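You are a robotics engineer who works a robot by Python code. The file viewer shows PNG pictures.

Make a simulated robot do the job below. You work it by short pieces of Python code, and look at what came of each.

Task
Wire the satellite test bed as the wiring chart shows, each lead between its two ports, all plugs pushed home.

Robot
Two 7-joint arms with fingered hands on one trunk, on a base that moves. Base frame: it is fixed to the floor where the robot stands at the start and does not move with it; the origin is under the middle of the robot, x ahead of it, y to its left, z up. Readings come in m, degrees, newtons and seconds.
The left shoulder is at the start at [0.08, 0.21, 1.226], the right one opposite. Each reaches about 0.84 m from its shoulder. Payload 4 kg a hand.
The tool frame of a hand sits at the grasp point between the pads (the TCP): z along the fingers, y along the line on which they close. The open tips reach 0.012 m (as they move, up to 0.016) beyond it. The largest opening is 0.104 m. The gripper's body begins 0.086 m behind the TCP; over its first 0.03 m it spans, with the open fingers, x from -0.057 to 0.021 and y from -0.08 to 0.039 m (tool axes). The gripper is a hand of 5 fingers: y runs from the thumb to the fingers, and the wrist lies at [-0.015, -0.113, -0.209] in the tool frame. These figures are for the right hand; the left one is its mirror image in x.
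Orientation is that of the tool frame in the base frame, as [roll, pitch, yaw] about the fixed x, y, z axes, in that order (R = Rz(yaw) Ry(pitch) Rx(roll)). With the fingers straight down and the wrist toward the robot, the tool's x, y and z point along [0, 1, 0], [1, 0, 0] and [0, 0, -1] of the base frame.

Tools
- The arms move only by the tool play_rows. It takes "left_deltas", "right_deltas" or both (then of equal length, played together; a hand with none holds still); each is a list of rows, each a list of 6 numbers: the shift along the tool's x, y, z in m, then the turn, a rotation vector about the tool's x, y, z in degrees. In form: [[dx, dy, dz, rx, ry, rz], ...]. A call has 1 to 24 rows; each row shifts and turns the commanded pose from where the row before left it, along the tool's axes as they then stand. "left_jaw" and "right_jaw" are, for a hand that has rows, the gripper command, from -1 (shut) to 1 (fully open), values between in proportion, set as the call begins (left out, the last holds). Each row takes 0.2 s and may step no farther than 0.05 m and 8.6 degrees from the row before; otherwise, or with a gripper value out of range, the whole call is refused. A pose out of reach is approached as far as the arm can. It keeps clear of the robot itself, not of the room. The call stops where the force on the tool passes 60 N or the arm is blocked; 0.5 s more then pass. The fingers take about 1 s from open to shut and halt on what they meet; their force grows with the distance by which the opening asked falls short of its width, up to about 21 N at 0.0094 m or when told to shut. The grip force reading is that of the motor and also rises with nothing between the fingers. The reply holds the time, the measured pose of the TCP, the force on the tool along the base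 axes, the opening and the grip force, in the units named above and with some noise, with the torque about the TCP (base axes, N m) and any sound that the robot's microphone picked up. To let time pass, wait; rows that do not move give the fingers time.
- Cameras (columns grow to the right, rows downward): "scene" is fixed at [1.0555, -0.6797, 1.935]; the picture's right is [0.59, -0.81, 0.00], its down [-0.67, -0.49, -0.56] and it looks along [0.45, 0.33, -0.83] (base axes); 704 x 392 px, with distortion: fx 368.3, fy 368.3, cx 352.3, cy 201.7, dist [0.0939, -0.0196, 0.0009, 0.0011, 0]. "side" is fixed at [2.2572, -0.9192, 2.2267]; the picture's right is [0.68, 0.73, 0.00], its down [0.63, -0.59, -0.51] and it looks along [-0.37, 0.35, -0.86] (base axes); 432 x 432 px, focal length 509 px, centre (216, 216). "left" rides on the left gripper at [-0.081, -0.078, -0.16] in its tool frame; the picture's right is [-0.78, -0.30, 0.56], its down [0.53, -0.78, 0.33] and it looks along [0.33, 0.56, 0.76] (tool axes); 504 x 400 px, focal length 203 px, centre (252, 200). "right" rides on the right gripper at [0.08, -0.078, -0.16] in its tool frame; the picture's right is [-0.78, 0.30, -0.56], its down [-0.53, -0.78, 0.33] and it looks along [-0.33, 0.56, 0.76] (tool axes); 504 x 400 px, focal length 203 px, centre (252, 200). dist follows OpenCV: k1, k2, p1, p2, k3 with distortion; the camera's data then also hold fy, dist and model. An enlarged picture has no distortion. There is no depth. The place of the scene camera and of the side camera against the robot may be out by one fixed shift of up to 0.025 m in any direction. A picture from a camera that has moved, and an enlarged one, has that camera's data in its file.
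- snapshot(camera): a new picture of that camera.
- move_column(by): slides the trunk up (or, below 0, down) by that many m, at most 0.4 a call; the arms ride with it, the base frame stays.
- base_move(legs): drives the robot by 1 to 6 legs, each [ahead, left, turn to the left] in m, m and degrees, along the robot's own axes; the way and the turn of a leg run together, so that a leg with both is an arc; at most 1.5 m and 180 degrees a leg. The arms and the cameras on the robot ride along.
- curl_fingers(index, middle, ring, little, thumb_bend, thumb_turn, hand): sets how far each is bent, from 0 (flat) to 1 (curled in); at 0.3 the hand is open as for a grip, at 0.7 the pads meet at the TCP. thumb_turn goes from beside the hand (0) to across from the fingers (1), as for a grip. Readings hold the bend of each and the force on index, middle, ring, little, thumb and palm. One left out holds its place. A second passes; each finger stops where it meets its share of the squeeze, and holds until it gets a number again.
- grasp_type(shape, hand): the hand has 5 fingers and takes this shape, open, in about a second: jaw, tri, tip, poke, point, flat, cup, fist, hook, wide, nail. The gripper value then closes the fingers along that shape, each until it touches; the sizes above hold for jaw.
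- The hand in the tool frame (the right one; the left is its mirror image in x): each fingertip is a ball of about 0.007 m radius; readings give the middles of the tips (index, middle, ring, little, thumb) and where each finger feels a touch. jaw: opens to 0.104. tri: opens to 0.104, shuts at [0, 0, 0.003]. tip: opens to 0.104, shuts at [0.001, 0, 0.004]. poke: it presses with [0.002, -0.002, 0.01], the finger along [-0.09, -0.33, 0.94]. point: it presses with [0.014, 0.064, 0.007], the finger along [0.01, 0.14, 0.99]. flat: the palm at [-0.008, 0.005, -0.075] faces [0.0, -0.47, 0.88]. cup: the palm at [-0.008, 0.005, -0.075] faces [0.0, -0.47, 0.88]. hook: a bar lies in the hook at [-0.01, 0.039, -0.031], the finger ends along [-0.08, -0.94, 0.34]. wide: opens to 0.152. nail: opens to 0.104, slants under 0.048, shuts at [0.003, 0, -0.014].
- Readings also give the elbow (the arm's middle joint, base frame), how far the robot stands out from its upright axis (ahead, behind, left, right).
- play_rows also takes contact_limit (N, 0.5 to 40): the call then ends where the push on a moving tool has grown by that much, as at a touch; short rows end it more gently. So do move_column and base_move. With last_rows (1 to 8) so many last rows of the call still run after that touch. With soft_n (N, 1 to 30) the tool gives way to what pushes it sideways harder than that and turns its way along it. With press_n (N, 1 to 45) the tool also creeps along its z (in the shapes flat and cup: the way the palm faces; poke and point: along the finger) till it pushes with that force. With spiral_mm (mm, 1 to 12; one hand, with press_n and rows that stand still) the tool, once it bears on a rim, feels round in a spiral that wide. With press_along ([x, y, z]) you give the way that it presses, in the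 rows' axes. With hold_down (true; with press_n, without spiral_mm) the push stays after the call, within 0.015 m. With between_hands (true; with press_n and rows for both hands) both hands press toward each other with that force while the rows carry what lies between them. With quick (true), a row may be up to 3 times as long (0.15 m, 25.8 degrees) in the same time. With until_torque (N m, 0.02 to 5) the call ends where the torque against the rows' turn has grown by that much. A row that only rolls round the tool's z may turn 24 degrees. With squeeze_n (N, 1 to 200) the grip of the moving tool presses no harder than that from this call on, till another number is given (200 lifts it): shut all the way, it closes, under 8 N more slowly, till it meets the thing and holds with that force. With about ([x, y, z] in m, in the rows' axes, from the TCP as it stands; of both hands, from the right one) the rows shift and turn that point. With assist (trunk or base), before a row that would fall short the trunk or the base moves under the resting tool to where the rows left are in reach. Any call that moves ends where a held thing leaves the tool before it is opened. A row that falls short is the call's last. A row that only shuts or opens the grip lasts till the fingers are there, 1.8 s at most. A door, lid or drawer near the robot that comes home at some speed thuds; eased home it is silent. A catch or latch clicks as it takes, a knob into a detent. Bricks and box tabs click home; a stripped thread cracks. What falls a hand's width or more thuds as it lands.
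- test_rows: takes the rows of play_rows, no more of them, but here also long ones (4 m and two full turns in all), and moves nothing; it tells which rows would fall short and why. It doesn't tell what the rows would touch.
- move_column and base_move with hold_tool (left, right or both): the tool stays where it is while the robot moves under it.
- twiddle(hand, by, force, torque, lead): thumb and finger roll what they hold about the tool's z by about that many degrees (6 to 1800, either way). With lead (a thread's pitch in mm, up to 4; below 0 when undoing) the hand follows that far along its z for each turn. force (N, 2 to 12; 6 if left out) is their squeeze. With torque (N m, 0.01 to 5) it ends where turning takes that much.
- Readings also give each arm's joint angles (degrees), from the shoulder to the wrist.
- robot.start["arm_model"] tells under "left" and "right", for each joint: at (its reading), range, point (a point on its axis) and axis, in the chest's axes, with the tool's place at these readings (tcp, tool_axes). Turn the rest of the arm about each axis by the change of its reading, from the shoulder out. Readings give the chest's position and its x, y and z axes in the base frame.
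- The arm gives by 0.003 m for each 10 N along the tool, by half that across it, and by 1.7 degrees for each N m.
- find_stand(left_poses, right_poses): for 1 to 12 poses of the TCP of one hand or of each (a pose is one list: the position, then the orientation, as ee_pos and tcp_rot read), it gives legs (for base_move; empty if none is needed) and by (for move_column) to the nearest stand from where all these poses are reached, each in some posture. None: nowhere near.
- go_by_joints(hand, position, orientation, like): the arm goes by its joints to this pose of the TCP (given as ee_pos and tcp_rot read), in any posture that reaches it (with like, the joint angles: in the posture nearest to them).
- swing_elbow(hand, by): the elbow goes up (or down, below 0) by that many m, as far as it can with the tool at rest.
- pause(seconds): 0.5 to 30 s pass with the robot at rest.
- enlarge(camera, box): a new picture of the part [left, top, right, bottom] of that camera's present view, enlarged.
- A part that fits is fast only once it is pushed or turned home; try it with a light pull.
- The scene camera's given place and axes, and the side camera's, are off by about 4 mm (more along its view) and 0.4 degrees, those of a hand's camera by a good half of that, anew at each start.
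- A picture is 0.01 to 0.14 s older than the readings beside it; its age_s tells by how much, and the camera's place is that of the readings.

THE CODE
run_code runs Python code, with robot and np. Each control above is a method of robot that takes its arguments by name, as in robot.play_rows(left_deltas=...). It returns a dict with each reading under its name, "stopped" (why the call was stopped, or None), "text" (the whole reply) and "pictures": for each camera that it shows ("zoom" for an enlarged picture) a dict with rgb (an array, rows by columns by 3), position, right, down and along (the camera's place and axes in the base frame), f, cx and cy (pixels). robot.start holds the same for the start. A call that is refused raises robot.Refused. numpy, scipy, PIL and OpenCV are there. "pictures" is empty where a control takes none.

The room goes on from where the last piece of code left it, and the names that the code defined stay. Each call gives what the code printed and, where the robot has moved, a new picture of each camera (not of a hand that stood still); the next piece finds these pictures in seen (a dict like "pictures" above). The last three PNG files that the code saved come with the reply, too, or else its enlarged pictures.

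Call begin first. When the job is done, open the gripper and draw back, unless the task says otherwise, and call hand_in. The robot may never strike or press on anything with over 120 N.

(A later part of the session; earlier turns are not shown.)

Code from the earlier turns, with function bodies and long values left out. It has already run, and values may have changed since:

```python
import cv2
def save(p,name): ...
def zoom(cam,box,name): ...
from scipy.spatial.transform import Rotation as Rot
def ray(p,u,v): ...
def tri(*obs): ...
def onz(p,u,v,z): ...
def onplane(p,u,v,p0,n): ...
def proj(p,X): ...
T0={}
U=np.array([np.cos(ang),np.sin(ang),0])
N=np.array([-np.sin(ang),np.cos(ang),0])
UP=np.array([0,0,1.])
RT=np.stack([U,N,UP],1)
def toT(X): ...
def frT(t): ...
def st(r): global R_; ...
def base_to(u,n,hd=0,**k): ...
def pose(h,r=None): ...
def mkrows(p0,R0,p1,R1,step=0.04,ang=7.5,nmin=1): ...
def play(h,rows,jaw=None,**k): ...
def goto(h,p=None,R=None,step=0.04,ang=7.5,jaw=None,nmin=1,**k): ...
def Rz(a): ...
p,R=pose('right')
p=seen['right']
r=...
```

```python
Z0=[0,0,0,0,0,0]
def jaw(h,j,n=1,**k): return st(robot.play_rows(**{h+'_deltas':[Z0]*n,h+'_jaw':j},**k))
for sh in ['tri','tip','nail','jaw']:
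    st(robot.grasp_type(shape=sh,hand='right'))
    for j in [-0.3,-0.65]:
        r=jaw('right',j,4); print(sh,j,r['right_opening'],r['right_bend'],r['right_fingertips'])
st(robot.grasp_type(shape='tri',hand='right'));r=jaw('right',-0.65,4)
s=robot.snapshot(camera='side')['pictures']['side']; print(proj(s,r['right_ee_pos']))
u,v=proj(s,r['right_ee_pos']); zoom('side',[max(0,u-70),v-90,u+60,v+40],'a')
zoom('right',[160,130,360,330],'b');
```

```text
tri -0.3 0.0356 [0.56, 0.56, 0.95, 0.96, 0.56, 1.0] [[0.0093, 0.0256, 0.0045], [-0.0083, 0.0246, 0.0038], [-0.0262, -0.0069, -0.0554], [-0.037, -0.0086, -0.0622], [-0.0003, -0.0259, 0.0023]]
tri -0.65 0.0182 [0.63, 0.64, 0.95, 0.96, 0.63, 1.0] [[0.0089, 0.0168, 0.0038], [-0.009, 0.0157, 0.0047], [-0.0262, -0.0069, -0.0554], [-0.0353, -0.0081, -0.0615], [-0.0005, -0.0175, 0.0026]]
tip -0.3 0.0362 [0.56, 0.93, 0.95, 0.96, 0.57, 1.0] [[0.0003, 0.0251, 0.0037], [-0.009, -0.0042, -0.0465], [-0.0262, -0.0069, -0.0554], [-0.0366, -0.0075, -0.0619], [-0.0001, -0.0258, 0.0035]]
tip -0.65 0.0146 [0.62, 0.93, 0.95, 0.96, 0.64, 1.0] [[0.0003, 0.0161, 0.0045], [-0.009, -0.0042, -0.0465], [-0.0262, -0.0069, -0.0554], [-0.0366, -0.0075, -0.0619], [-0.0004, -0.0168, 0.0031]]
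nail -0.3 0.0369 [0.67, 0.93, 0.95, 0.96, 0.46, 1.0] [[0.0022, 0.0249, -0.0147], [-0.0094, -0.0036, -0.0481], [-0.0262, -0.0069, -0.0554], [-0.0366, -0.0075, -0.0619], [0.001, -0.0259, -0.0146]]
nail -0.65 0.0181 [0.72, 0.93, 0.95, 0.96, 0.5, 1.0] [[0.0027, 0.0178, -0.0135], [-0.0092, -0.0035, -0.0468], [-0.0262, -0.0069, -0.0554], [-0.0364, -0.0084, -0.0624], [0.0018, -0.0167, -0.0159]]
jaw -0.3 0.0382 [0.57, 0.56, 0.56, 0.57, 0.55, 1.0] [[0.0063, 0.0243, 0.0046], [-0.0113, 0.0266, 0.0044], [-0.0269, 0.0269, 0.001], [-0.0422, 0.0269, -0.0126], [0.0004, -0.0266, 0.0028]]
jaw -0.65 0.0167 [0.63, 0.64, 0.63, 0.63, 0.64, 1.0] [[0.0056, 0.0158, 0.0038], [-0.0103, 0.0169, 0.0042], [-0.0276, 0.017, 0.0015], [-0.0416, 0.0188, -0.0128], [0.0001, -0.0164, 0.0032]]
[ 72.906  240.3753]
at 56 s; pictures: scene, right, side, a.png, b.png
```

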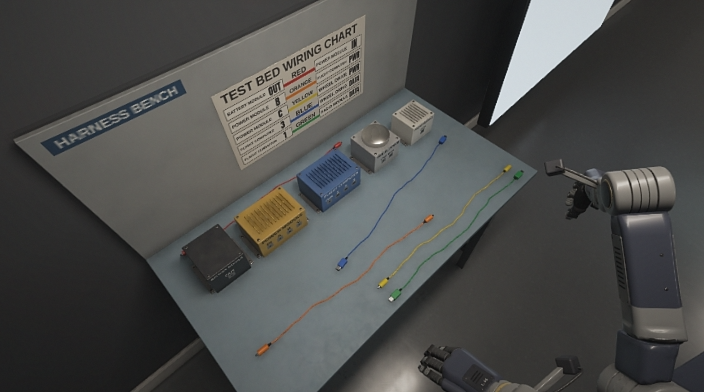

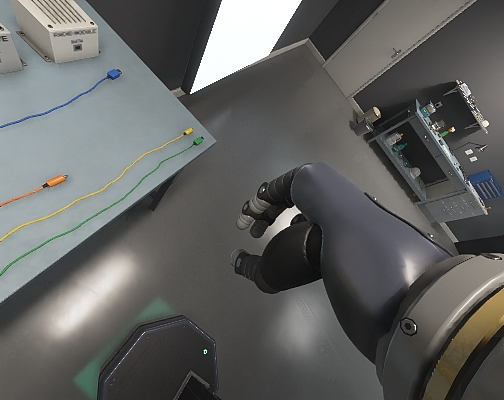

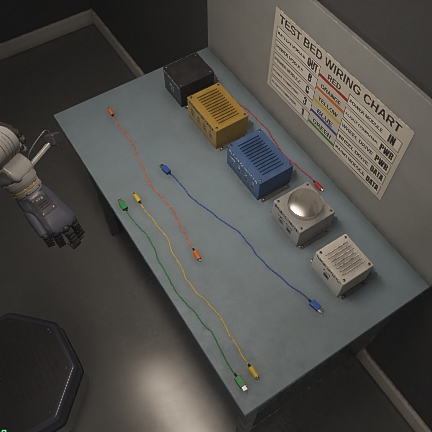

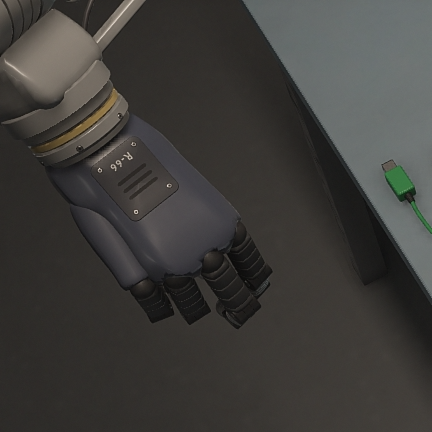

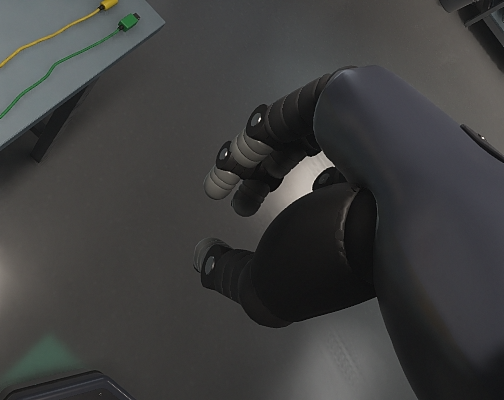

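```python
AM=robot.start['arm_model']
def fk(h,q):
    m=AM[h];R=np.eye(3);t=np.zeros(3);pts=[]
    for k in range(7):
        p=np.array(m['point'][k]);ax=np.array(m['axis'][k]);ax/=np.linalg.norm(ax)
        pts.append(R@p+t)
        Rk=Rot.from_rotvec(ax*np.radians(q[k]-m['at'][k])).as_matrix()
        t=t+R@(p-Rk@p);R=R@Rk
    return R@np.array(m['tcp'])+t,R@np.array(m['tool_axes']).T,np.array(pts)
def chest(r=None):
    r=r or R_; return np.array(r['chest position']),np.array(r['chest axes']).T
c0,Rc=chest()
for h in ['left','right']:
    p,R,pts=fk(h,R_[h+'_joint angles']); print(c0+Rc@p,R_[h+'_ee_pos'],Rot.from_matrix(Rc@R).as_euler('xyz',degrees=True),R_[h+'_tcp_rot'],R_[h+'_joint angles']); print(np.linalg.norm(pts[3]-pts[1]),np.linalg.norm(pts[5]-pts[3]),R.T@(pts[5]-p))
from scipy.optimize import least_squares
def ik(h,p,R,q0):
    rg=np.array(AM[h]['range'])
    def f(q):
        pp,RR,_=fk(h,q); return np.r_[(pp-p)*100,Rot.from_matrix(RR.T@R).as_rotvec()*20,(q-q0)*0.0005]
    s=least_squares(f,np.clip(q0,rg[:,0]+3,rg[:,1]-3),bounds=(rg[:,0]+2,rg[:,1]-2)); return s.x,np.linalg.norm(s.fun[:6])
def Rgrip(h,az,tilt=0,roll=0):
    # az: direction (deg, table frame: 0 = +u right, 90 = +n into table) of the index side; tilt: index side up; roll: finger side up
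    d=np.cos(np.radians(az))*U+np.sin(np.radians(az))*N
    x=d if h=='right' else -d; z=-UP; y=np.cross(z,x); R=np.stack([x,y,z],1)
    s=1 if h=='right' else -1
    return R@Rot.from_euler('x',-roll,degrees=True).as_matrix()@Rot.from_euler('y',s*tilt,degrees=True).as_matrix()
print(RT.T@Rgrip('right',90,10,0)); print(RT.T@Rgrip('left',90,10,0)); print(RT.T@Rgrip('right',90,0,20))
def inchest(bu,bn,hd,cz,P,R):
    Rb=Rz(79.72+hd); return Rb.T@(P-frT([bu,bn,cz])),Rb.T@R
for hd in [0,-30]:
  for bn in [-0.2,-0.28]:
    for du in [-0.2,-0.35,-0.5]:
      for cz in [1.2,1.35]:
        p,R=inchest(0.5+du,bn,hd,cz,frT([0.5,0.38,0.905]),Rgrip('right',90,5))
        q,e=ik('right',p,R,np.array(R_['right_joint angles'])); print(hd,bn,du,cz,q.round(0),round(e,3))
```

```text
[ 1.279  -0.7742  1.1422] [1.2803, -0.7717, 1.1421] [-179.9781    0.0266  169.6095] [-179.9, -0.1, 169.6] [-3.3, 16.4, -1.5, 134.6, -2.8, -114.1, 2.9]
0.30067034258875114 0.30064698913973426 [ 0.015  -0.1135 -0.2092]
[ 1.673  -0.798   1.2641] [1.6749, -0.7949, 1.2633] [179.5715  -0.1617  94.5443] [179.6, 0.0, 94.4] [-62.3, 78.6, 57.4, 103.2, -107.4, -93.0, 31.6]
0.3006717716490181 0.3007693566757765 [-0.0149 -0.1135 -0.2093]
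[[ 0.      1.      0.    ]
 [ 0.9848 -0.      0.1736]
 [ 0.1736  0.     -0.9848]]
[[-0.     -1.      0.    ]
 [-0.9848  0.      0.1736]
 [-0.1736  0.     -0.9848]]
[[ 0.      0.9397  0.342 ]
 [ 1.     -0.     -0.    ]
 [ 0.      0.342  -0.9397]]
0 -0.2 -0.2 1.2 [-44.  67.  70.  62. -95. -83.  80.] 0.0
0 -0.2 -0.2 1.35 [-38.  55.  73.  44. -93. -72.  98.] 0.0
0 -0.2 -0.35 1.2 [-29.  66.  73.  67. -91. -72.  62.] 0.0
0 -0.2 -0.35 1.35 [-24.  54.  76.  50. -89. -60.  80.] 0.0
0 -0.2 -0.5 1.2 [ -7.  70.  73.  57. -88. -63.  51.] 0.0
0 -0.2 -0.5 1.35 [  1.  57.  73.  37. -91. -51.  70.] 0.0
0 -0.28 -0.2 1.2 [-26.  75.  66.  30. -99. -84.  94.] 0.0
0 -0.28 -0.2 1.35 [-14.  66.  58.   4. -95. -73. 115.] 0.886
0 -0.28 -0.35 1.2 [-14.  73.  68.  37. -97. -74.  78.] 0.0
0 -0.28 -0.35 1.35 [   1.   66.   62.    4. -101.  -65.  104.] 0.087
0 -0.28 -0.5 1.2 [  9.  77.  67.  20. -97. -67.  73.] 0.0
0 -0.28 -0.5 1.35 [ 17.  65.  48.   4. -87. -53.  92.] 1.914
-30 -0.2 -0.2 1.2 [-45.  81.  60.   4. -97. -86. 106.] 0.517
-30 -0.2 -0.2 1.35 [-44.  66.  41.   4. -78. -69. 115.] 3.187
-30 -0.2 -0.35 1.2 [-34.  78.  64.  13. -99. -77.  90.] 0.001
-30 -0.2 -0.35 1.35 [-29.  66.  45.   4. -84. -62. 105.] 2.325
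-30 -0.2 -0.5 1.2 [-16.  80.  57.   4. -92. -67.  83.] 1.081
-30 -0.2 -0.5 1.35 [-14.  65.  32.   4. -72. -51.  94.] 4.004
-30 -0.28 -0.2 1.2 [-42.  80.  28.   4. -65. -75. 106.] 5.615
-30 -0.28 -0.2 1.35 [-40.  66.  13.   4. -51. -60. 115.] 8.34
-30 -0.28 -0.35 1.2 [-29.  79.  31.   4. -68. -69.  96.] 4.846
-30 -0.28 -0.35 1.35 [-27.  66.  13.   4. -53. -54. 105.] 7.722
-30 -0.28 -0.5 1.2 [-16.  79.  22.   4. -59. -58.  87.] 6.401
-30 -0.28 -0.5 1.35 [-14.  66.   3.   4. -45. -44.  97.] 9.523
at 56 s; pictures: none, as the robot has not moved
```

```python
st(robot.grasp_type(shape='tri',hand='left'))
r=base_to(0.45,-0.3)
print(r['stands out'])
```

```text
base [ 0.456  -0.3066] -0.9200000000000017 None
[0.466, 0.27, 0.279, 0.296]
at 59 s; pictures: scene, right, left, side
```

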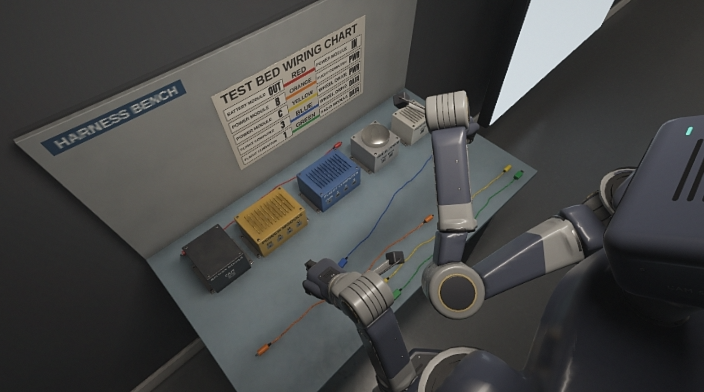

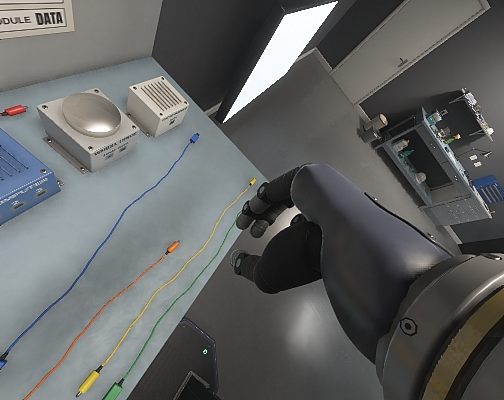

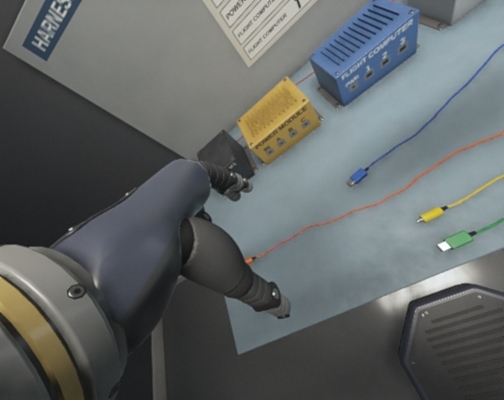

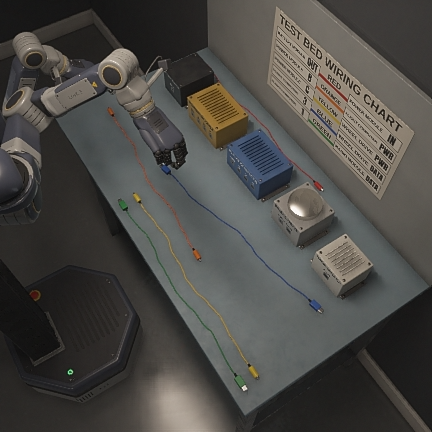

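```python
def gT(h,t,R=None,**k): return goto(h,frT(t),R,**k)
def where(h):
    p,R=pose(h); print(h,'T',toT(p),'q',R_[h+'_joint angles'],'elbow',toT(R_[h+'_elbow']).round(3),'F',(RT.T@np.array(R_[h+'_force'])).round(1),'open',R_[h+'_opening'])
gT('left',[0.08,0.08,1.2],Rgrip('left',0))
gT('right',[0.62,0.15,1.15],Rgrip('right',180,0,25))
where('left');where('right')
r=base_to(0.3,-0.22)
where('left');where('right')
```

```text
left T [0.0801 0.0817 1.2   ] q [79.5, 46.2, -40.3, 120.5, 54.5, -108.6, 1.5] elbow [ 0.04  -0.192  1.154] F [-1.2 -0.   0. ] open 0.1021
right T [0.62   0.1513 1.1513] q [-93.3, 29.4, 96.2, 132.5, -10.3, -65.9, -23.8] elbow [ 0.518 -0.256  1.113] F [-1.1  0.3 -0.7] open 0.0185
base [ 0.3054 -0.2192] 0.28000000000000114 None
left T [-0.0795  0.1632  1.198 ] q [79.5, 46.2, -40.3, 120.5, 54.5, -108.5, 1.5] elbow [-0.112 -0.113  1.155] F [-0.8  0.5 -0.5] open 0.1021
right T [0.4592 0.2421 1.1498] q [-93.3, 29.5, 96.2, 132.4, -10.3, -65.9, -23.7] elbow [ 0.365 -0.164  1.112] F [-0.3  0.7  0.2] open 0.0185
at 67 s; pictures: scene, right, left, side
```

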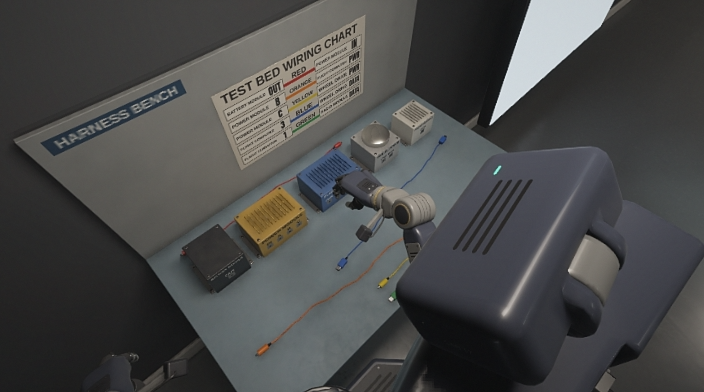

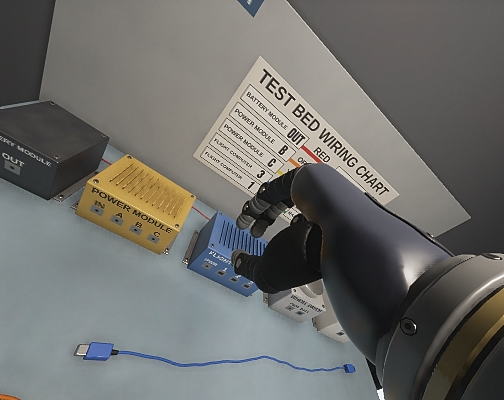

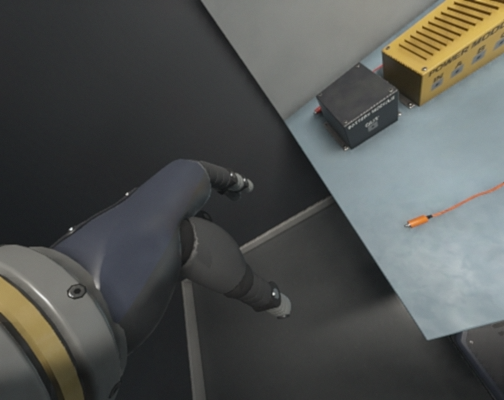

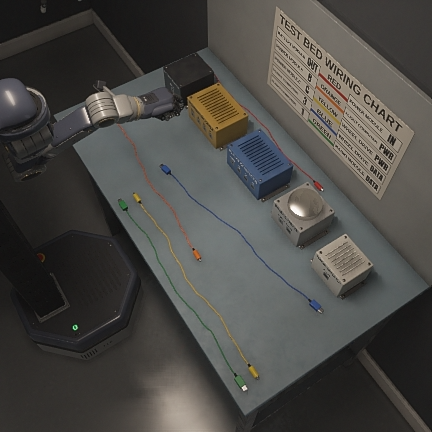

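```python
V={}
def look(cam,t,half,name,show=True):
    s=robot.snapshot(camera=cam)['pictures'][cam]
    P=frT(t); u,v=proj(s,P); dist=(P-s['position'])@s['along']; w=half*s['f']/dist
    H,W=s['rgb'].shape[:2]; hw=w; hh=w*H/W
    box=[max(0,u-hw),max(0,v-hh),min(W,u+hw),min(H,v+hh)]
    r=robot.enlarge(camera=cam,box=[int(round(x)) for x in box]); p=dict(r['pictures']['zoom']); p['cam']=cam
    if cam in('left','right'): p['hand']=pose(cam)
    V[name]=p
    if show: save(p,name+'.png')
    return p
gT('right',[0.43,0.31,0.95],Rgrip('right',180,0,25)); where('right')
look('right',[0.34,0.402,0.91],0.11,'p1')
look('right',[0.36,0.402,0.905],0.04,'p1b');
```

```text
off by 0.0044 0.4
right T [0.4325 0.3081 0.9469] q [-94.9, 30.6, 112.8, 92.5, 8.4, -24.3, -41.7] elbow [ 0.355 -0.172  1.119] F [-0.8 -0.4 -0.1] open 0.0185
at 68 s; pictures: scene, right, side, p1.png, p1b.png
```

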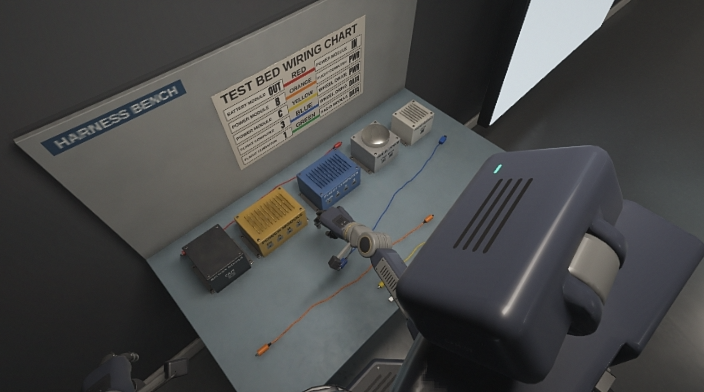

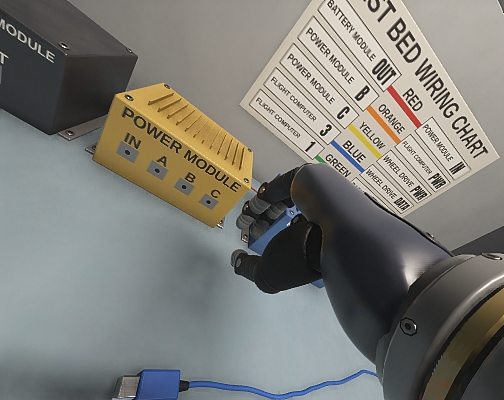

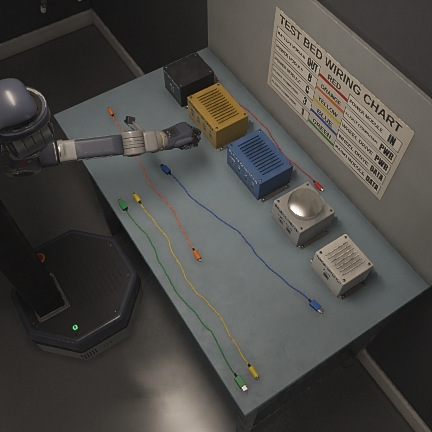

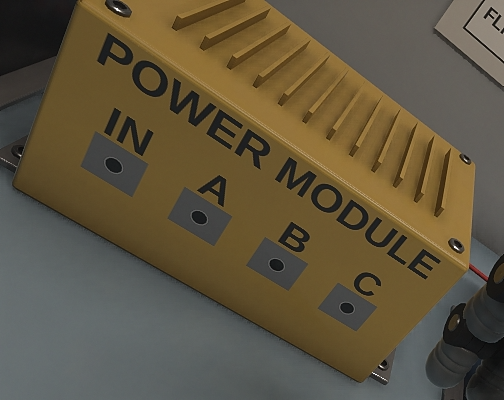

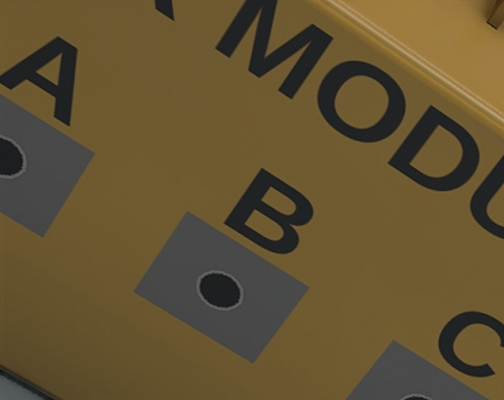

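```python
from scipy import ndimage as ndi
def rect(p,c,e1,e2,hw,hh,res=0.0001):
    # picture of plane through c (base), e1 = picture right, e2 = picture down
    xs=np.arange(-hw,hw,res)+res/2; ys=np.arange(-hh,hh,res)+res/2
    X=c[None,None,:]+xs[None,:,None]*e1+ys[:,None,None]*e2-p['position']
    z=X@p['along']; mu=p['cx']+p['f']*(X@p['right'])/z; mv=p['cy']+p['f']*(X@p['down'])/z
    return cv2.remap(p['rgb'],(mu-0.5).astype(np.float32),(mv-0.5).astype(np.float32),cv2.INTER_LINEAR),xs,ys
PORT={k:toT(T0[k]) for k in ['OUT','IN','A','B','C','fPWR','f1','f2','f3','wPWR','wDATA','rDATA']}
im,xs,ys=rect(V['p1'],frT([0.34,0.402,0.905]),U,-UP,0.09,0.04,0.0002); save(im,'r1.png')
for nm,t,R in [('p2',[0.50,0.30,0.97],Rgrip('right',165,0,15)),('p3',[0.40,0.27,1.0],Rgrip('right',130,20,10)),('p4',[0.40,0.28,0.99],Rgrip('right',100,35,0))]:
    gT('right',t,R); st(robot.pause(seconds=0.5)); where('right')
    look('right',[0.34,0.402,0.905],0.10,nm,show=False)
ims=[rect(V[k],frT([0.34,0.402,0.905]),U,-UP,0.09,0.03,0.0002)[0] for k in ['p1','p2','p3','p4']]
save(np.vstack(ims),'r1.png')
```

```text
right T [0.501  0.2995 0.9716] q [-75.8, 47.6, 111.1, 99.1, -14.6, -34.2, -38.1] elbow [ 0.287 -0.098  1.179] F [ 1.2  0.2 -0.5] open 0.0185
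  off by 0.0035 0.6
right T [0.3956 0.2699 0.999 ] q [-77.2, 84.9, 132.4, 97.5, -26.0, 2.2, -23.0] elbow [ 0.22  -0.087  1.359] F [-0.8 -0.3 -0.1] open 0.0185
  off by 0.0041 0.4
right T [0.4014 0.2832 0.9922] q [-71.2, 87.5, 137.5, 89.2, -12.0, 17.2, -10.0] elbow [ 0.228 -0.055  1.377] F [ 0.3 -0.3 -0.7] open 0.0185
at 74 s; pictures: scene, right, side, r1.png
```

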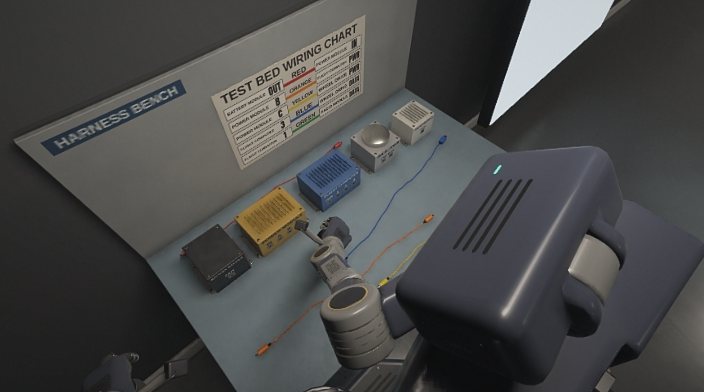

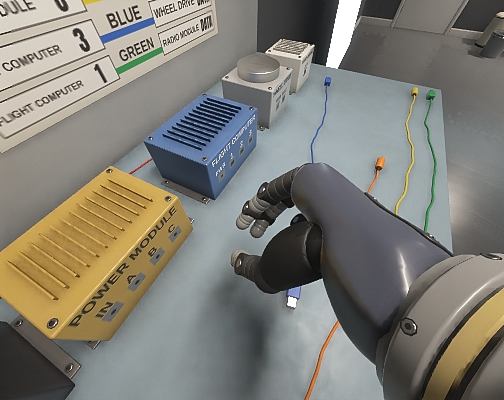

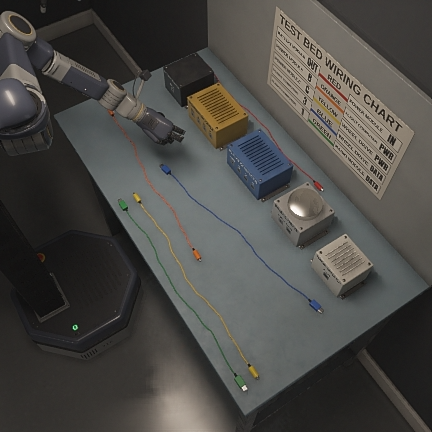

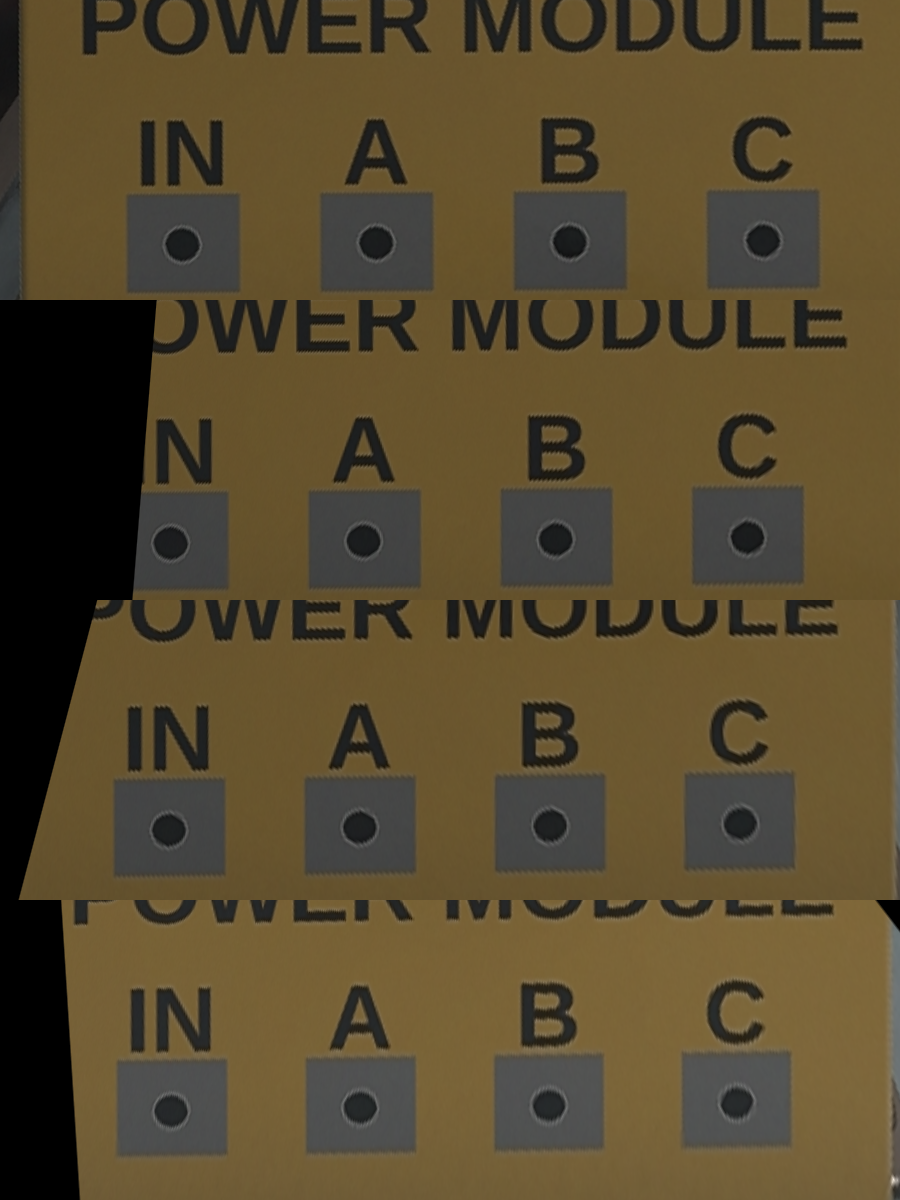

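```python
def findhole(p,t,win=0.017,kind='round',dbg=False):
    res=0.0001; c=frT(t); im,xs,ys=rect(p,c,U,-UP,win+0.008,win+0.008,res)
    g=cv2.GaussianBlur(im.astype(np.float32).mean(2),(0,0),1.5)
    # template: plate with dark hole
    tx=np.arange(-0.0075,0.0075,res)+res/2 if kind=='round' else np.arange(-0.0100,0.0100,res)+res/2
    ty=np.arange(-0.0075,0.0075,res)+res/2
    X,Y=np.meshgrid(tx,ty)
    if kind=='round':
        rr=np.hypot(X,Y); tp=np.where(rr<0.0034,0.1,np.where(rr<0.0039,0.8,0.6))
    else:
        tp=np.where((abs(X)<USBW/2)&(abs(Y)<USBH/2),0.1,np.where((abs(X)<USBW/2+0.0005)&(abs(Y)<USBH/2+0.0005),0.8,0.6))
    tp=cv2.GaussianBlur(tp.astype(np.float32),(0,0),2)
    m=cv2.matchTemplate(g,tp,cv2.TM_CCOEFF_NORMED); j,i_=np.unravel_index(m.argmax(),m.shape)
    x=xs[i_]-tx[0]; y=ys[j]-ty[0]; P=c+x*U-y*UP
    return proj(p,P),m.max(),toT(P)
OBS=[]  # (view,name,u,v)
def addobs(vn,names,guess=None,thr=0.75):
    for k in names:
        t=PORT[k] if guess is None else PORT[k]+guess
        uv,sc,tt=findhole(V[vn],t,kind='round' if k in('OUT','IN','A','B','C','fPWR','wPWR') else 'usb')
        H,W=V[vn]['rgb'].shape[:2]
        ok=sc>thr and 10<uv[0]<W-10 and 10<uv[1]<H-10
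        print(vn,k,uv.round(1),round(float(sc),2),tt,ok)
        if ok: OBS.append((vn,k,uv[0],uv[1]))
for vn in ['p1','p2','p3','p4']: addobs(vn,['IN','A','B','C'],np.array([0,0,-0.015]))
for k in ['IN','A','B','C']:
    x,res=tri(*[(V[vn],u,v) for vn,kk,u,v in OBS if kk==k]); print(k,toT(x),res)
```

```text
p1 IN [113.7 165.4] 0.98 [0.2864 0.4023 0.8858] True
p1 A [199.3 217.7] 0.98 [0.3252 0.4029 0.8857] True
p1 B [276.6 265.1] 0.97 [0.364  0.402  0.8866] True
p1 C [347.1 308.2] 0.97 [0.4028 0.4024 0.8866] True
p2 IN [-37.3  98.5] 1.0 [0.2698 0.4023 0.9022] False
p2 A [160.8 209.6] 0.97 [0.3225 0.4029 0.8858] True
p2 B [272.3 252.5] 0.96 [0.3612 0.402  0.8871] True
p2 C [366.6 288.7] 0.96 [0.3996 0.4024 0.8871] True
p3 IN [ 91.9 271.1] 0.96 [0.2838 0.4023 0.8884] True
p3 A [207.2 235.9] 0.96 [0.3221 0.4029 0.8882] True
p3 B [306.3 205.9] 0.95 [0.3601 0.402  0.8899] True
p3 C [392.  179.8] 0.95 [0.3983 0.4024 0.8898] True
p4 IN [154.1 344.8] 0.95 [0.2842 0.4023 0.8921] True
p4 A [230.3 248.7] 0.95 [0.3221 0.4029 0.892 ] True
p4 B [296.3 166.3] 0.94 [0.3598 0.402  0.8939] True
p4 C [353.6  94.6] 0.94 [0.3976 0.4024 0.8938] True
IN [0.2834 0.4085 0.8808] [0.0012 0.0008 0.0011]
A [0.3225 0.4073 0.8822] [0.0021 0.0017 0.0003 0.0013]
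B [0.3619 0.4074 0.8823] [0.0024 0.0017 0.0002 0.0014]
C [0.4012 0.4077 0.8823] [0.0027 0.0017 0.0003 0.0014]
at 74 s; pictures: none, as the robot has not moved
```

```python
for k in PORT: PORT[k]=np.array([PORT[k][0]+0.001,0.4075,0.883])
gT('right',[0.56,0.29,0.97],Rgrip('right',110,35,0)); st(robot.pause(seconds=0.5)); where('right')
look('right',[0.585,0.407,0.885],0.10,'f_1',show=False)
gT('right',[0.62,0.29,0.95],Rgrip('right',150,15,20)); st(robot.pause(seconds=0.5)); where('right')
look('right',[0.585,0.407,0.885],0.10,'f_2',show=False)
gT('right',[0.68,0.33,0.92],Rgrip('right',180,0,30)); st(robot.pause(seconds=0.5)); where('right')
look('right',[0.585,0.407,0.885],0.10,'f_3',show=False)
look('right',[0.585,0.407,0.885],0.04,'f_3b')
ims=[rect(V[k],frT([0.585,0.4075,0.885]),U,-UP,0.09,0.03,0.0002)[0] for k in ['f_1','f_2','f_3']]
save(np.vstack(ims),'r1.png')
save(rect(V['f_3b'],frT([0.585,0.4075,0.885]),U,-UP,0.04,0.02,0.0001)[0],'r2.png')
```

```text
right T [0.5589 0.2893 0.9698] q [-61.1, 64.8, 125.5, 99.9, -9.0, -23.7, -9.5] elbow [ 0.265 -0.02   1.256] F [0.8 0.2 0.5] open 0.0185
  off by 0.0036 0.5
right T [0.6222 0.2875 0.9507] q [-73.6, 22.0, 113.9, 95.7, 16.9, -36.4, -28.3] elbow [ 0.396 -0.119  1.099] F [ 0.4 -0.8  0. ] open 0.0185
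right T [0.6793 0.3318 0.9206] q [-87.5, -27.1, 90.2, 73.0, 79.6, -12.8, -54.8] elbow [ 0.653 -0.16   1.107] F [ 0.1 -0.6  0.2] open 0.0185
at 80 s; pictures: scene, right, side, f_3b.png, r1.png, r2.png
```

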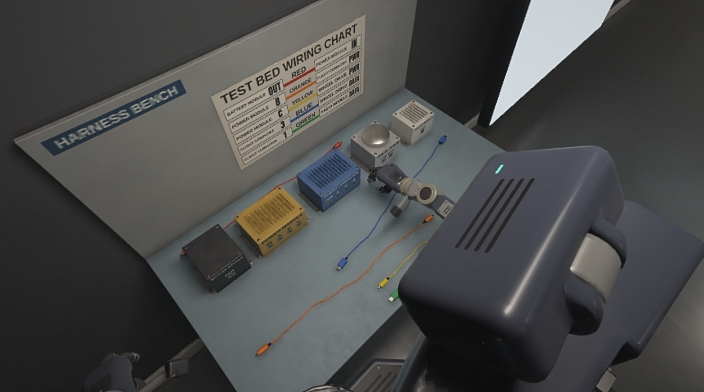

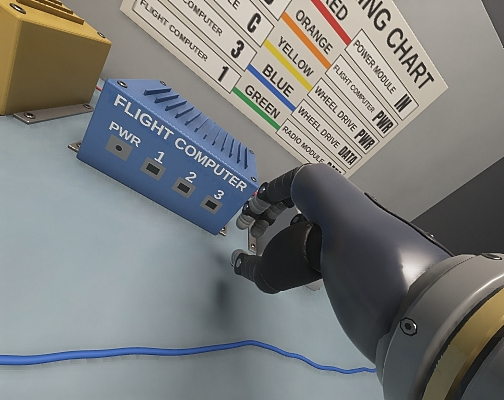

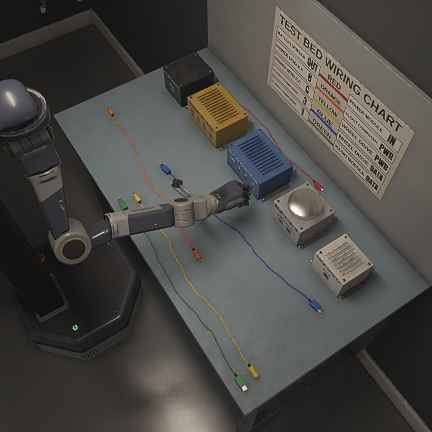

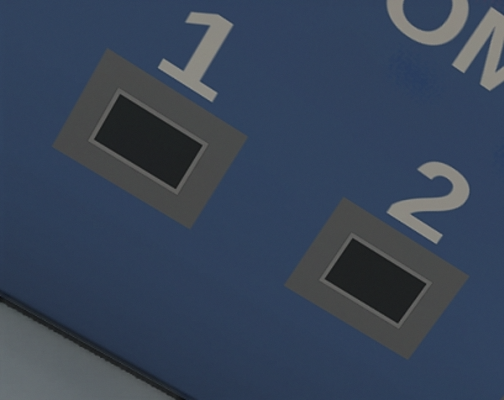

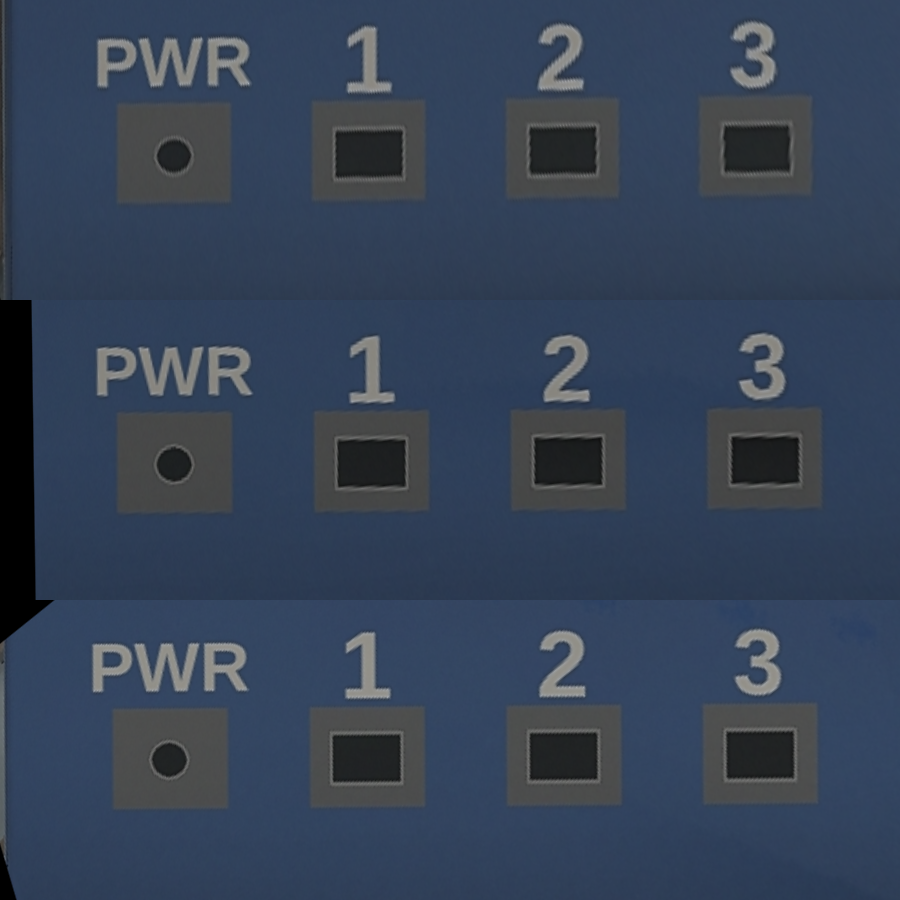

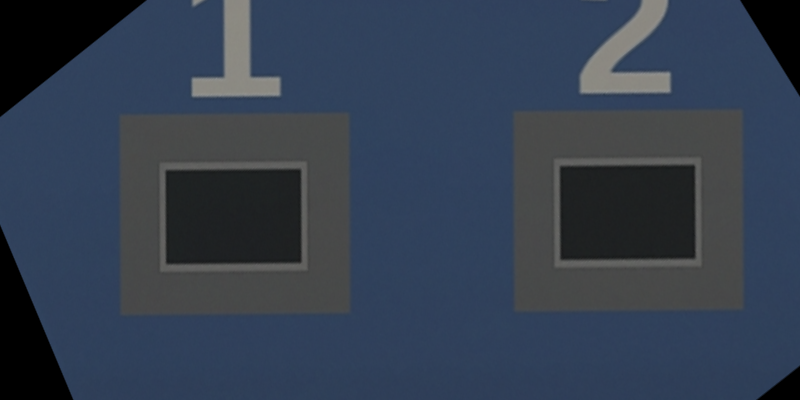

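```python
USBW,USBH=0.0135,0.0094
for vn in ['f_1','f_2','f_3']: addobs(vn,['fPWR','f1','f2','f3'])
CAL={'right':np.zeros(6),'left':np.zeros(6)}
def fix(p,cal=None):
    if p.get('cam') not in CAL or p.get('fixed'): return p
    c=CAL[p['cam']] if cal is None else cal
    Rc=np.stack([p['right'],p['down'],p['along']],1); Rc=Rot.from_matrix(Rc).as_matrix()
    R2=Rc@Rot.from_rotvec(c[3:]).as_matrix(); q=dict(p)
    q['position']=p['position']+Rc@c[:3]; q['right'],q['down'],q['along']=R2.T; q['fixed']=True; return q
def BA(obs,cams=('right',),verbose=True):
    names=sorted({o[1] for o in obs}); nc=6*len(cams)
    x0=np.r_[np.concatenate([CAL[c] for c in cams]),np.concatenate([PORT[k] for k in names])]
    def f(x):
        cal={c:x[6*j:6*j+6] for j,c in enumerate(cams)}; r=[]; cache={}
        for vn,k,u,v in obs:
            if vn not in cache: cache[vn]=fix(V[vn],cal.get(V[vn]['cam']))
            p=cache[vn]; j=names.index(k); P=frT(x[nc+3*j:nc+3*j+3])
            r+=list((proj(p,P)-[u,v])/p['f']*((P-p['position'])@p['along'])*1000/0.4)
        for c in cams: r+=list(cal[c][:3]/0.003)+list(cal[c][3:]/np.radians(0.4))
        return np.array(r)
    s=least_squares(f,x0,x_scale=0.001); cov=np.linalg.inv(s.jac.T@s.jac); sd=np.sqrt(np.diag(cov))
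    if verbose:
        for j,c in enumerate(cams): print(c,s.x[6*j:6*j+3]*1000,np.degrees(s.x[6*j+3:6*j+6]),'sd',sd[6*j:6*j+3]*1000,np.degrees(sd[6*j+3:6*j+6]))
        for j,k in enumerate(names): print(k,s.x[nc+3*j:nc+3*j+3],sd[nc+3*j:nc+3*j+3]*1000)
        rr=s.fun[:2*len(obs)].reshape(-1,2)*0.4
        for vn in dict.fromkeys(o[0] for o in obs): print(vn,np.mean([rr[j] for j,o in enumerate(obs) if o[0]==vn],0).round(2),end='; ')
        print('rms',np.sqrt((rr**2).mean()))
    return {c:s.x[6*j:6*j+6] for j,c in enumerate(cams)},{k:s.x[nc+3*j:nc+3*j+3] for j,k in enumerate(names)}
cal,pts=BA(OBS)
```

```text
f_1 fPWR [141.6 299.3] 0.98 [0.5298 0.4075 0.8838] True
f_1 f1 [220.4 226.8] 0.98 [0.5688 0.4075 0.8842] True
f_1 f2 [290.2 162.2] 0.97 [0.6075 0.4075 0.8849] True
f_1 f3 [353.1 104.5] 0.97 [0.6464 0.4075 0.8852] True
f_2 fPWR [ 94.1 189.2] 0.99 [0.5298 0.4075 0.8821] True
f_2 f1 [210.3 199.7] 0.98 [0.5693 0.4075 0.8824] True
f_2 f2 [310.8 208.8] 0.98 [0.6086 0.4075 0.8827] True
f_2 f3 [398.8 216.9] 0.98 [0.6481 0.4075 0.8829] True
f_3 fPWR [111.3 116.6] 0.99 [0.5289 0.4075 0.883 ] True
f_3 f1 [212.  178.5] 0.98 [0.5683 0.4075 0.8833] True
f_3 f2 [302.5 233.9] 0.98 [0.6077 0.4075 0.8837] True
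f_3 f3 [383.7 283.8] 0.98 [0.6471 0.4075 0.884 ] True
right [-1.3111 -1.5931  5.5961] [0.0711 0.5283 0.1253] sd [1.1492 1.4153 0.9967] [0.2275 0.2224 0.2186]
A [0.3276 0.4044 0.8885] [0.4281 1.0179 1.2259]
B [0.3654 0.404  0.8891] [0.3605 1.0314 1.2787]
C [0.4032 0.4039 0.8895] [0.3666 1.0608 1.3505]
IN [0.2898 0.4039 0.8886] [0.5279 1.184  1.3076]
f1 [0.5714 0.4039 0.8891] [0.3562 0.9437 1.1204]
f2 [0.6091 0.4039 0.8895] [0.4141 0.983  1.1379]
f3 [0.6468 0.4036 0.8899] [0.5304 1.0311 1.1581]
fPWR [0.5338 0.4042 0.8886] [0.3739 0.9139 1.1066]
p1 [-0.21 -0.1 ]; p2 [0.05 0.15]; p3 [ 0.29 -0.1 ]; p4 [-0.17  0.07]; f_1 [0.07 0.04]; f_2 [-0.13 -0.06]; f_3 [0.11 0.03]; rms 0.16176794782920956
at 80 s; pictures: none, as the robot has not moved
```

```python
CAL.update(cal)
for k in PORT: PORT[k]=pts.get(k,np.array([PORT[k][0]+0.004,0.404,0.889]))
def addobs(vn,names,thr=0.8,quiet=True):
    p=fix(V[vn]); H,W=p['rgb'].shape[:2]
    for k in names:
        uv0=proj(p,frT(PORT[k]))
        if not(20<uv0[0]<W-20 and 20<uv0[1]<H-20): continue
        uv,sc,tt=findhole(p,PORT[k],win=0.012,kind='round' if k in('OUT','IN','A','B','C','fPWR','wPWR') else 'usb')
        ok=thr<sc<0.999 and 10<uv[0]<W-10 and 10<uv[1]<H-10
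        if not quiet or not ok: print(vn,k,uv.round(1),round(float(sc),2),((tt-PORT[k])*1000).round(1),ok)
        if ok: OBS.append((vn,k,uv[0],uv[1]))
def settle(t=0.5): return st(robot.pause(seconds=t))
P4=['IN','A','B','C'];F4=['fPWR','f1','f2','f3']
gT('right',[0.62,0.25,1.03],Rgrip('right',200,0,10)); settle(); where('right')
look('right',[0.59,0.404,0.889],0.10,'f_4',show=False); addobs('f_4',F4,quiet=False)
gT('right',[0.36,0.33,0.97],Rgrip('right',195,0,5)); settle(); where('right')
look('right',[0.345,0.404,0.889],0.10,'p5',show=False); addobs('p5',P4,quiet=False)
look('right',PORT['OUT'],0.05,'o1',show=False); addobs('o1',['OUT'],quiet=False)
gT('right',[0.27,0.32,0.94],Rgrip('right',170,10,25)); settle(); where('right')
look('right',PORT['OUT'],0.05,'o2',show=False); addobs('o2',['OUT'],quiet=False)
gT('right',[0.25,0.30,0.95],Rgrip('right',120,45,10)); settle(); where('right')
look('right',PORT['OUT'],0.05,'o3',show=False); addobs('o3',['OUT'],quiet=False)
look('right',[0.345,0.404,0.889],0.10,'p6',show=False); addobs('p6',P4,quiet=False)
cal,pts=BA(OBS)
```

```text
right T [0.6218 0.2521 1.0301] q [-84.6, -41.0, 91.6, 102.5, 57.8, -55.8, -21.5] elbow [ 0.708 -0.177  1.15 ] F [-0.8  0.3 -0.7] open 0.0185
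f_4 fPWR [145.4  95.4] 0.94 [-0.4  0.   1.9] True
f_4 f1 [212.1 167.8] 0.92 [-0.3 -0.   1.9] True
f_4 f2 [278.1 238.8] 0.91 [-0.2 -0.   1.9] True
f_4 f3 [352.9 320. ] 0.58 [5.9 0.  1.9] False
  off by 0.1544 3.8
right T [0.5048 0.2875 1.0031] q [-106.2, -36.9, 89.0, 101.9, 31.6, -54.6, 7.8] elbow [ 0.694 -0.106  1.133] F [ 0.4 -0.   0.5] open 0.0185
p5 IN [140.1  93. ] 0.94 [1.3 0.  1. ] True
p5 A [211.9 168.5] 0.94 [1. 0. 1.] True
p5 B [281.4 241.9] 0.93 [1.1 0.  1. ] True
p5 C [348.8 313.3] 0.94 [ 1.  -0.   0.9] True
o1 OUT [215.1 189. ] 0.95 [ 1.2 -0.  -0.3] True
  off by 0.2398 31.2
right T [0.4993 0.2865 1.0009] q [-106.2, -35.8, 88.6, 102.1, 30.1, -54.3, 8.7] elbow [ 0.684 -0.11   1.134] F [-0.5 -0.3  0.2] open 0.0185
o2 OUT [208.9 177.7] 0.95 [-0.7 -0.   0.7] True
right T [0.2505 0.3    0.9486] q [-84.8, 25.4, 52.1, 63.6, -84.6, -59.0, 136.6] elbow [ 0.396 -0.144  1.094] F [ 0.5 -0.2  0. ] open 0.0185
o3 OUT [214.4 224.8] 0.96 [-1.7 -0.   1. ] True
p6 IN [131.  276.8] 0.95 [-2.1  0.   2.2] True
p6 A [210.  223.9] 0.95 [-2.   0.   2.2] True
p6 B [282.4 171.1] 0.4 [-1.5  0.   4.4] False
p6 C [346.  133.5] 0.66 [-2.4 -0.   2. ] False
right [-0.7483 -1.6582  5.635 ] [-0.074   0.3107  0.5982] sd [0.8713 0.7545 0.5681] [0.0992 0.1273 0.1088]
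A [0.3269 0.4068 0.8872] [0.2614 0.6357 0.8165]
B [0.3651 0.4063 0.8875] [0.2539 0.6783 0.9179]
C [0.4032 0.406  0.8875] [0.243  0.6633 0.9372]
IN [0.2888 0.4071 0.887 ] [0.2877 0.6846 0.8013]
OUT [0.1497 0.4074 0.8881] [0.4732 0.9789 0.918 ]
f1 [0.571  0.4045 0.889 ] [0.2346 0.7932 0.966 ]
f2 [0.6088 0.4045 0.8889] [0.2839 0.7893 0.9742]
f3 [0.6466 0.404  0.8891] [0.4681 0.8447 0.9939]
fPWR [0.5332 0.4049 0.8889] [0.2641 0.7898 0.9452]
p1 [-0.17 -0.2 ]; p2 [0.46 0.5 ]; p3 [-0.   -0.38]; p4 [-0.19  0.17]; f_1 [0.1  0.09]; f_2 [-0.12 -0.19]; f_3 [0.02 0.07]; f_4 [0.07 0.08]; p5 [-0.23 -0.11]; o1 [-0.76 -1.2 ]; o2 [0.72 1.27]; o3 [-0.07 -0.06]; p6 [0.43 0.21]; rms 0.33029730161905274
at 88 s; pictures: scene, right, side, 099_zoom.png, 103_zoom.png, 105_zoom.png
```

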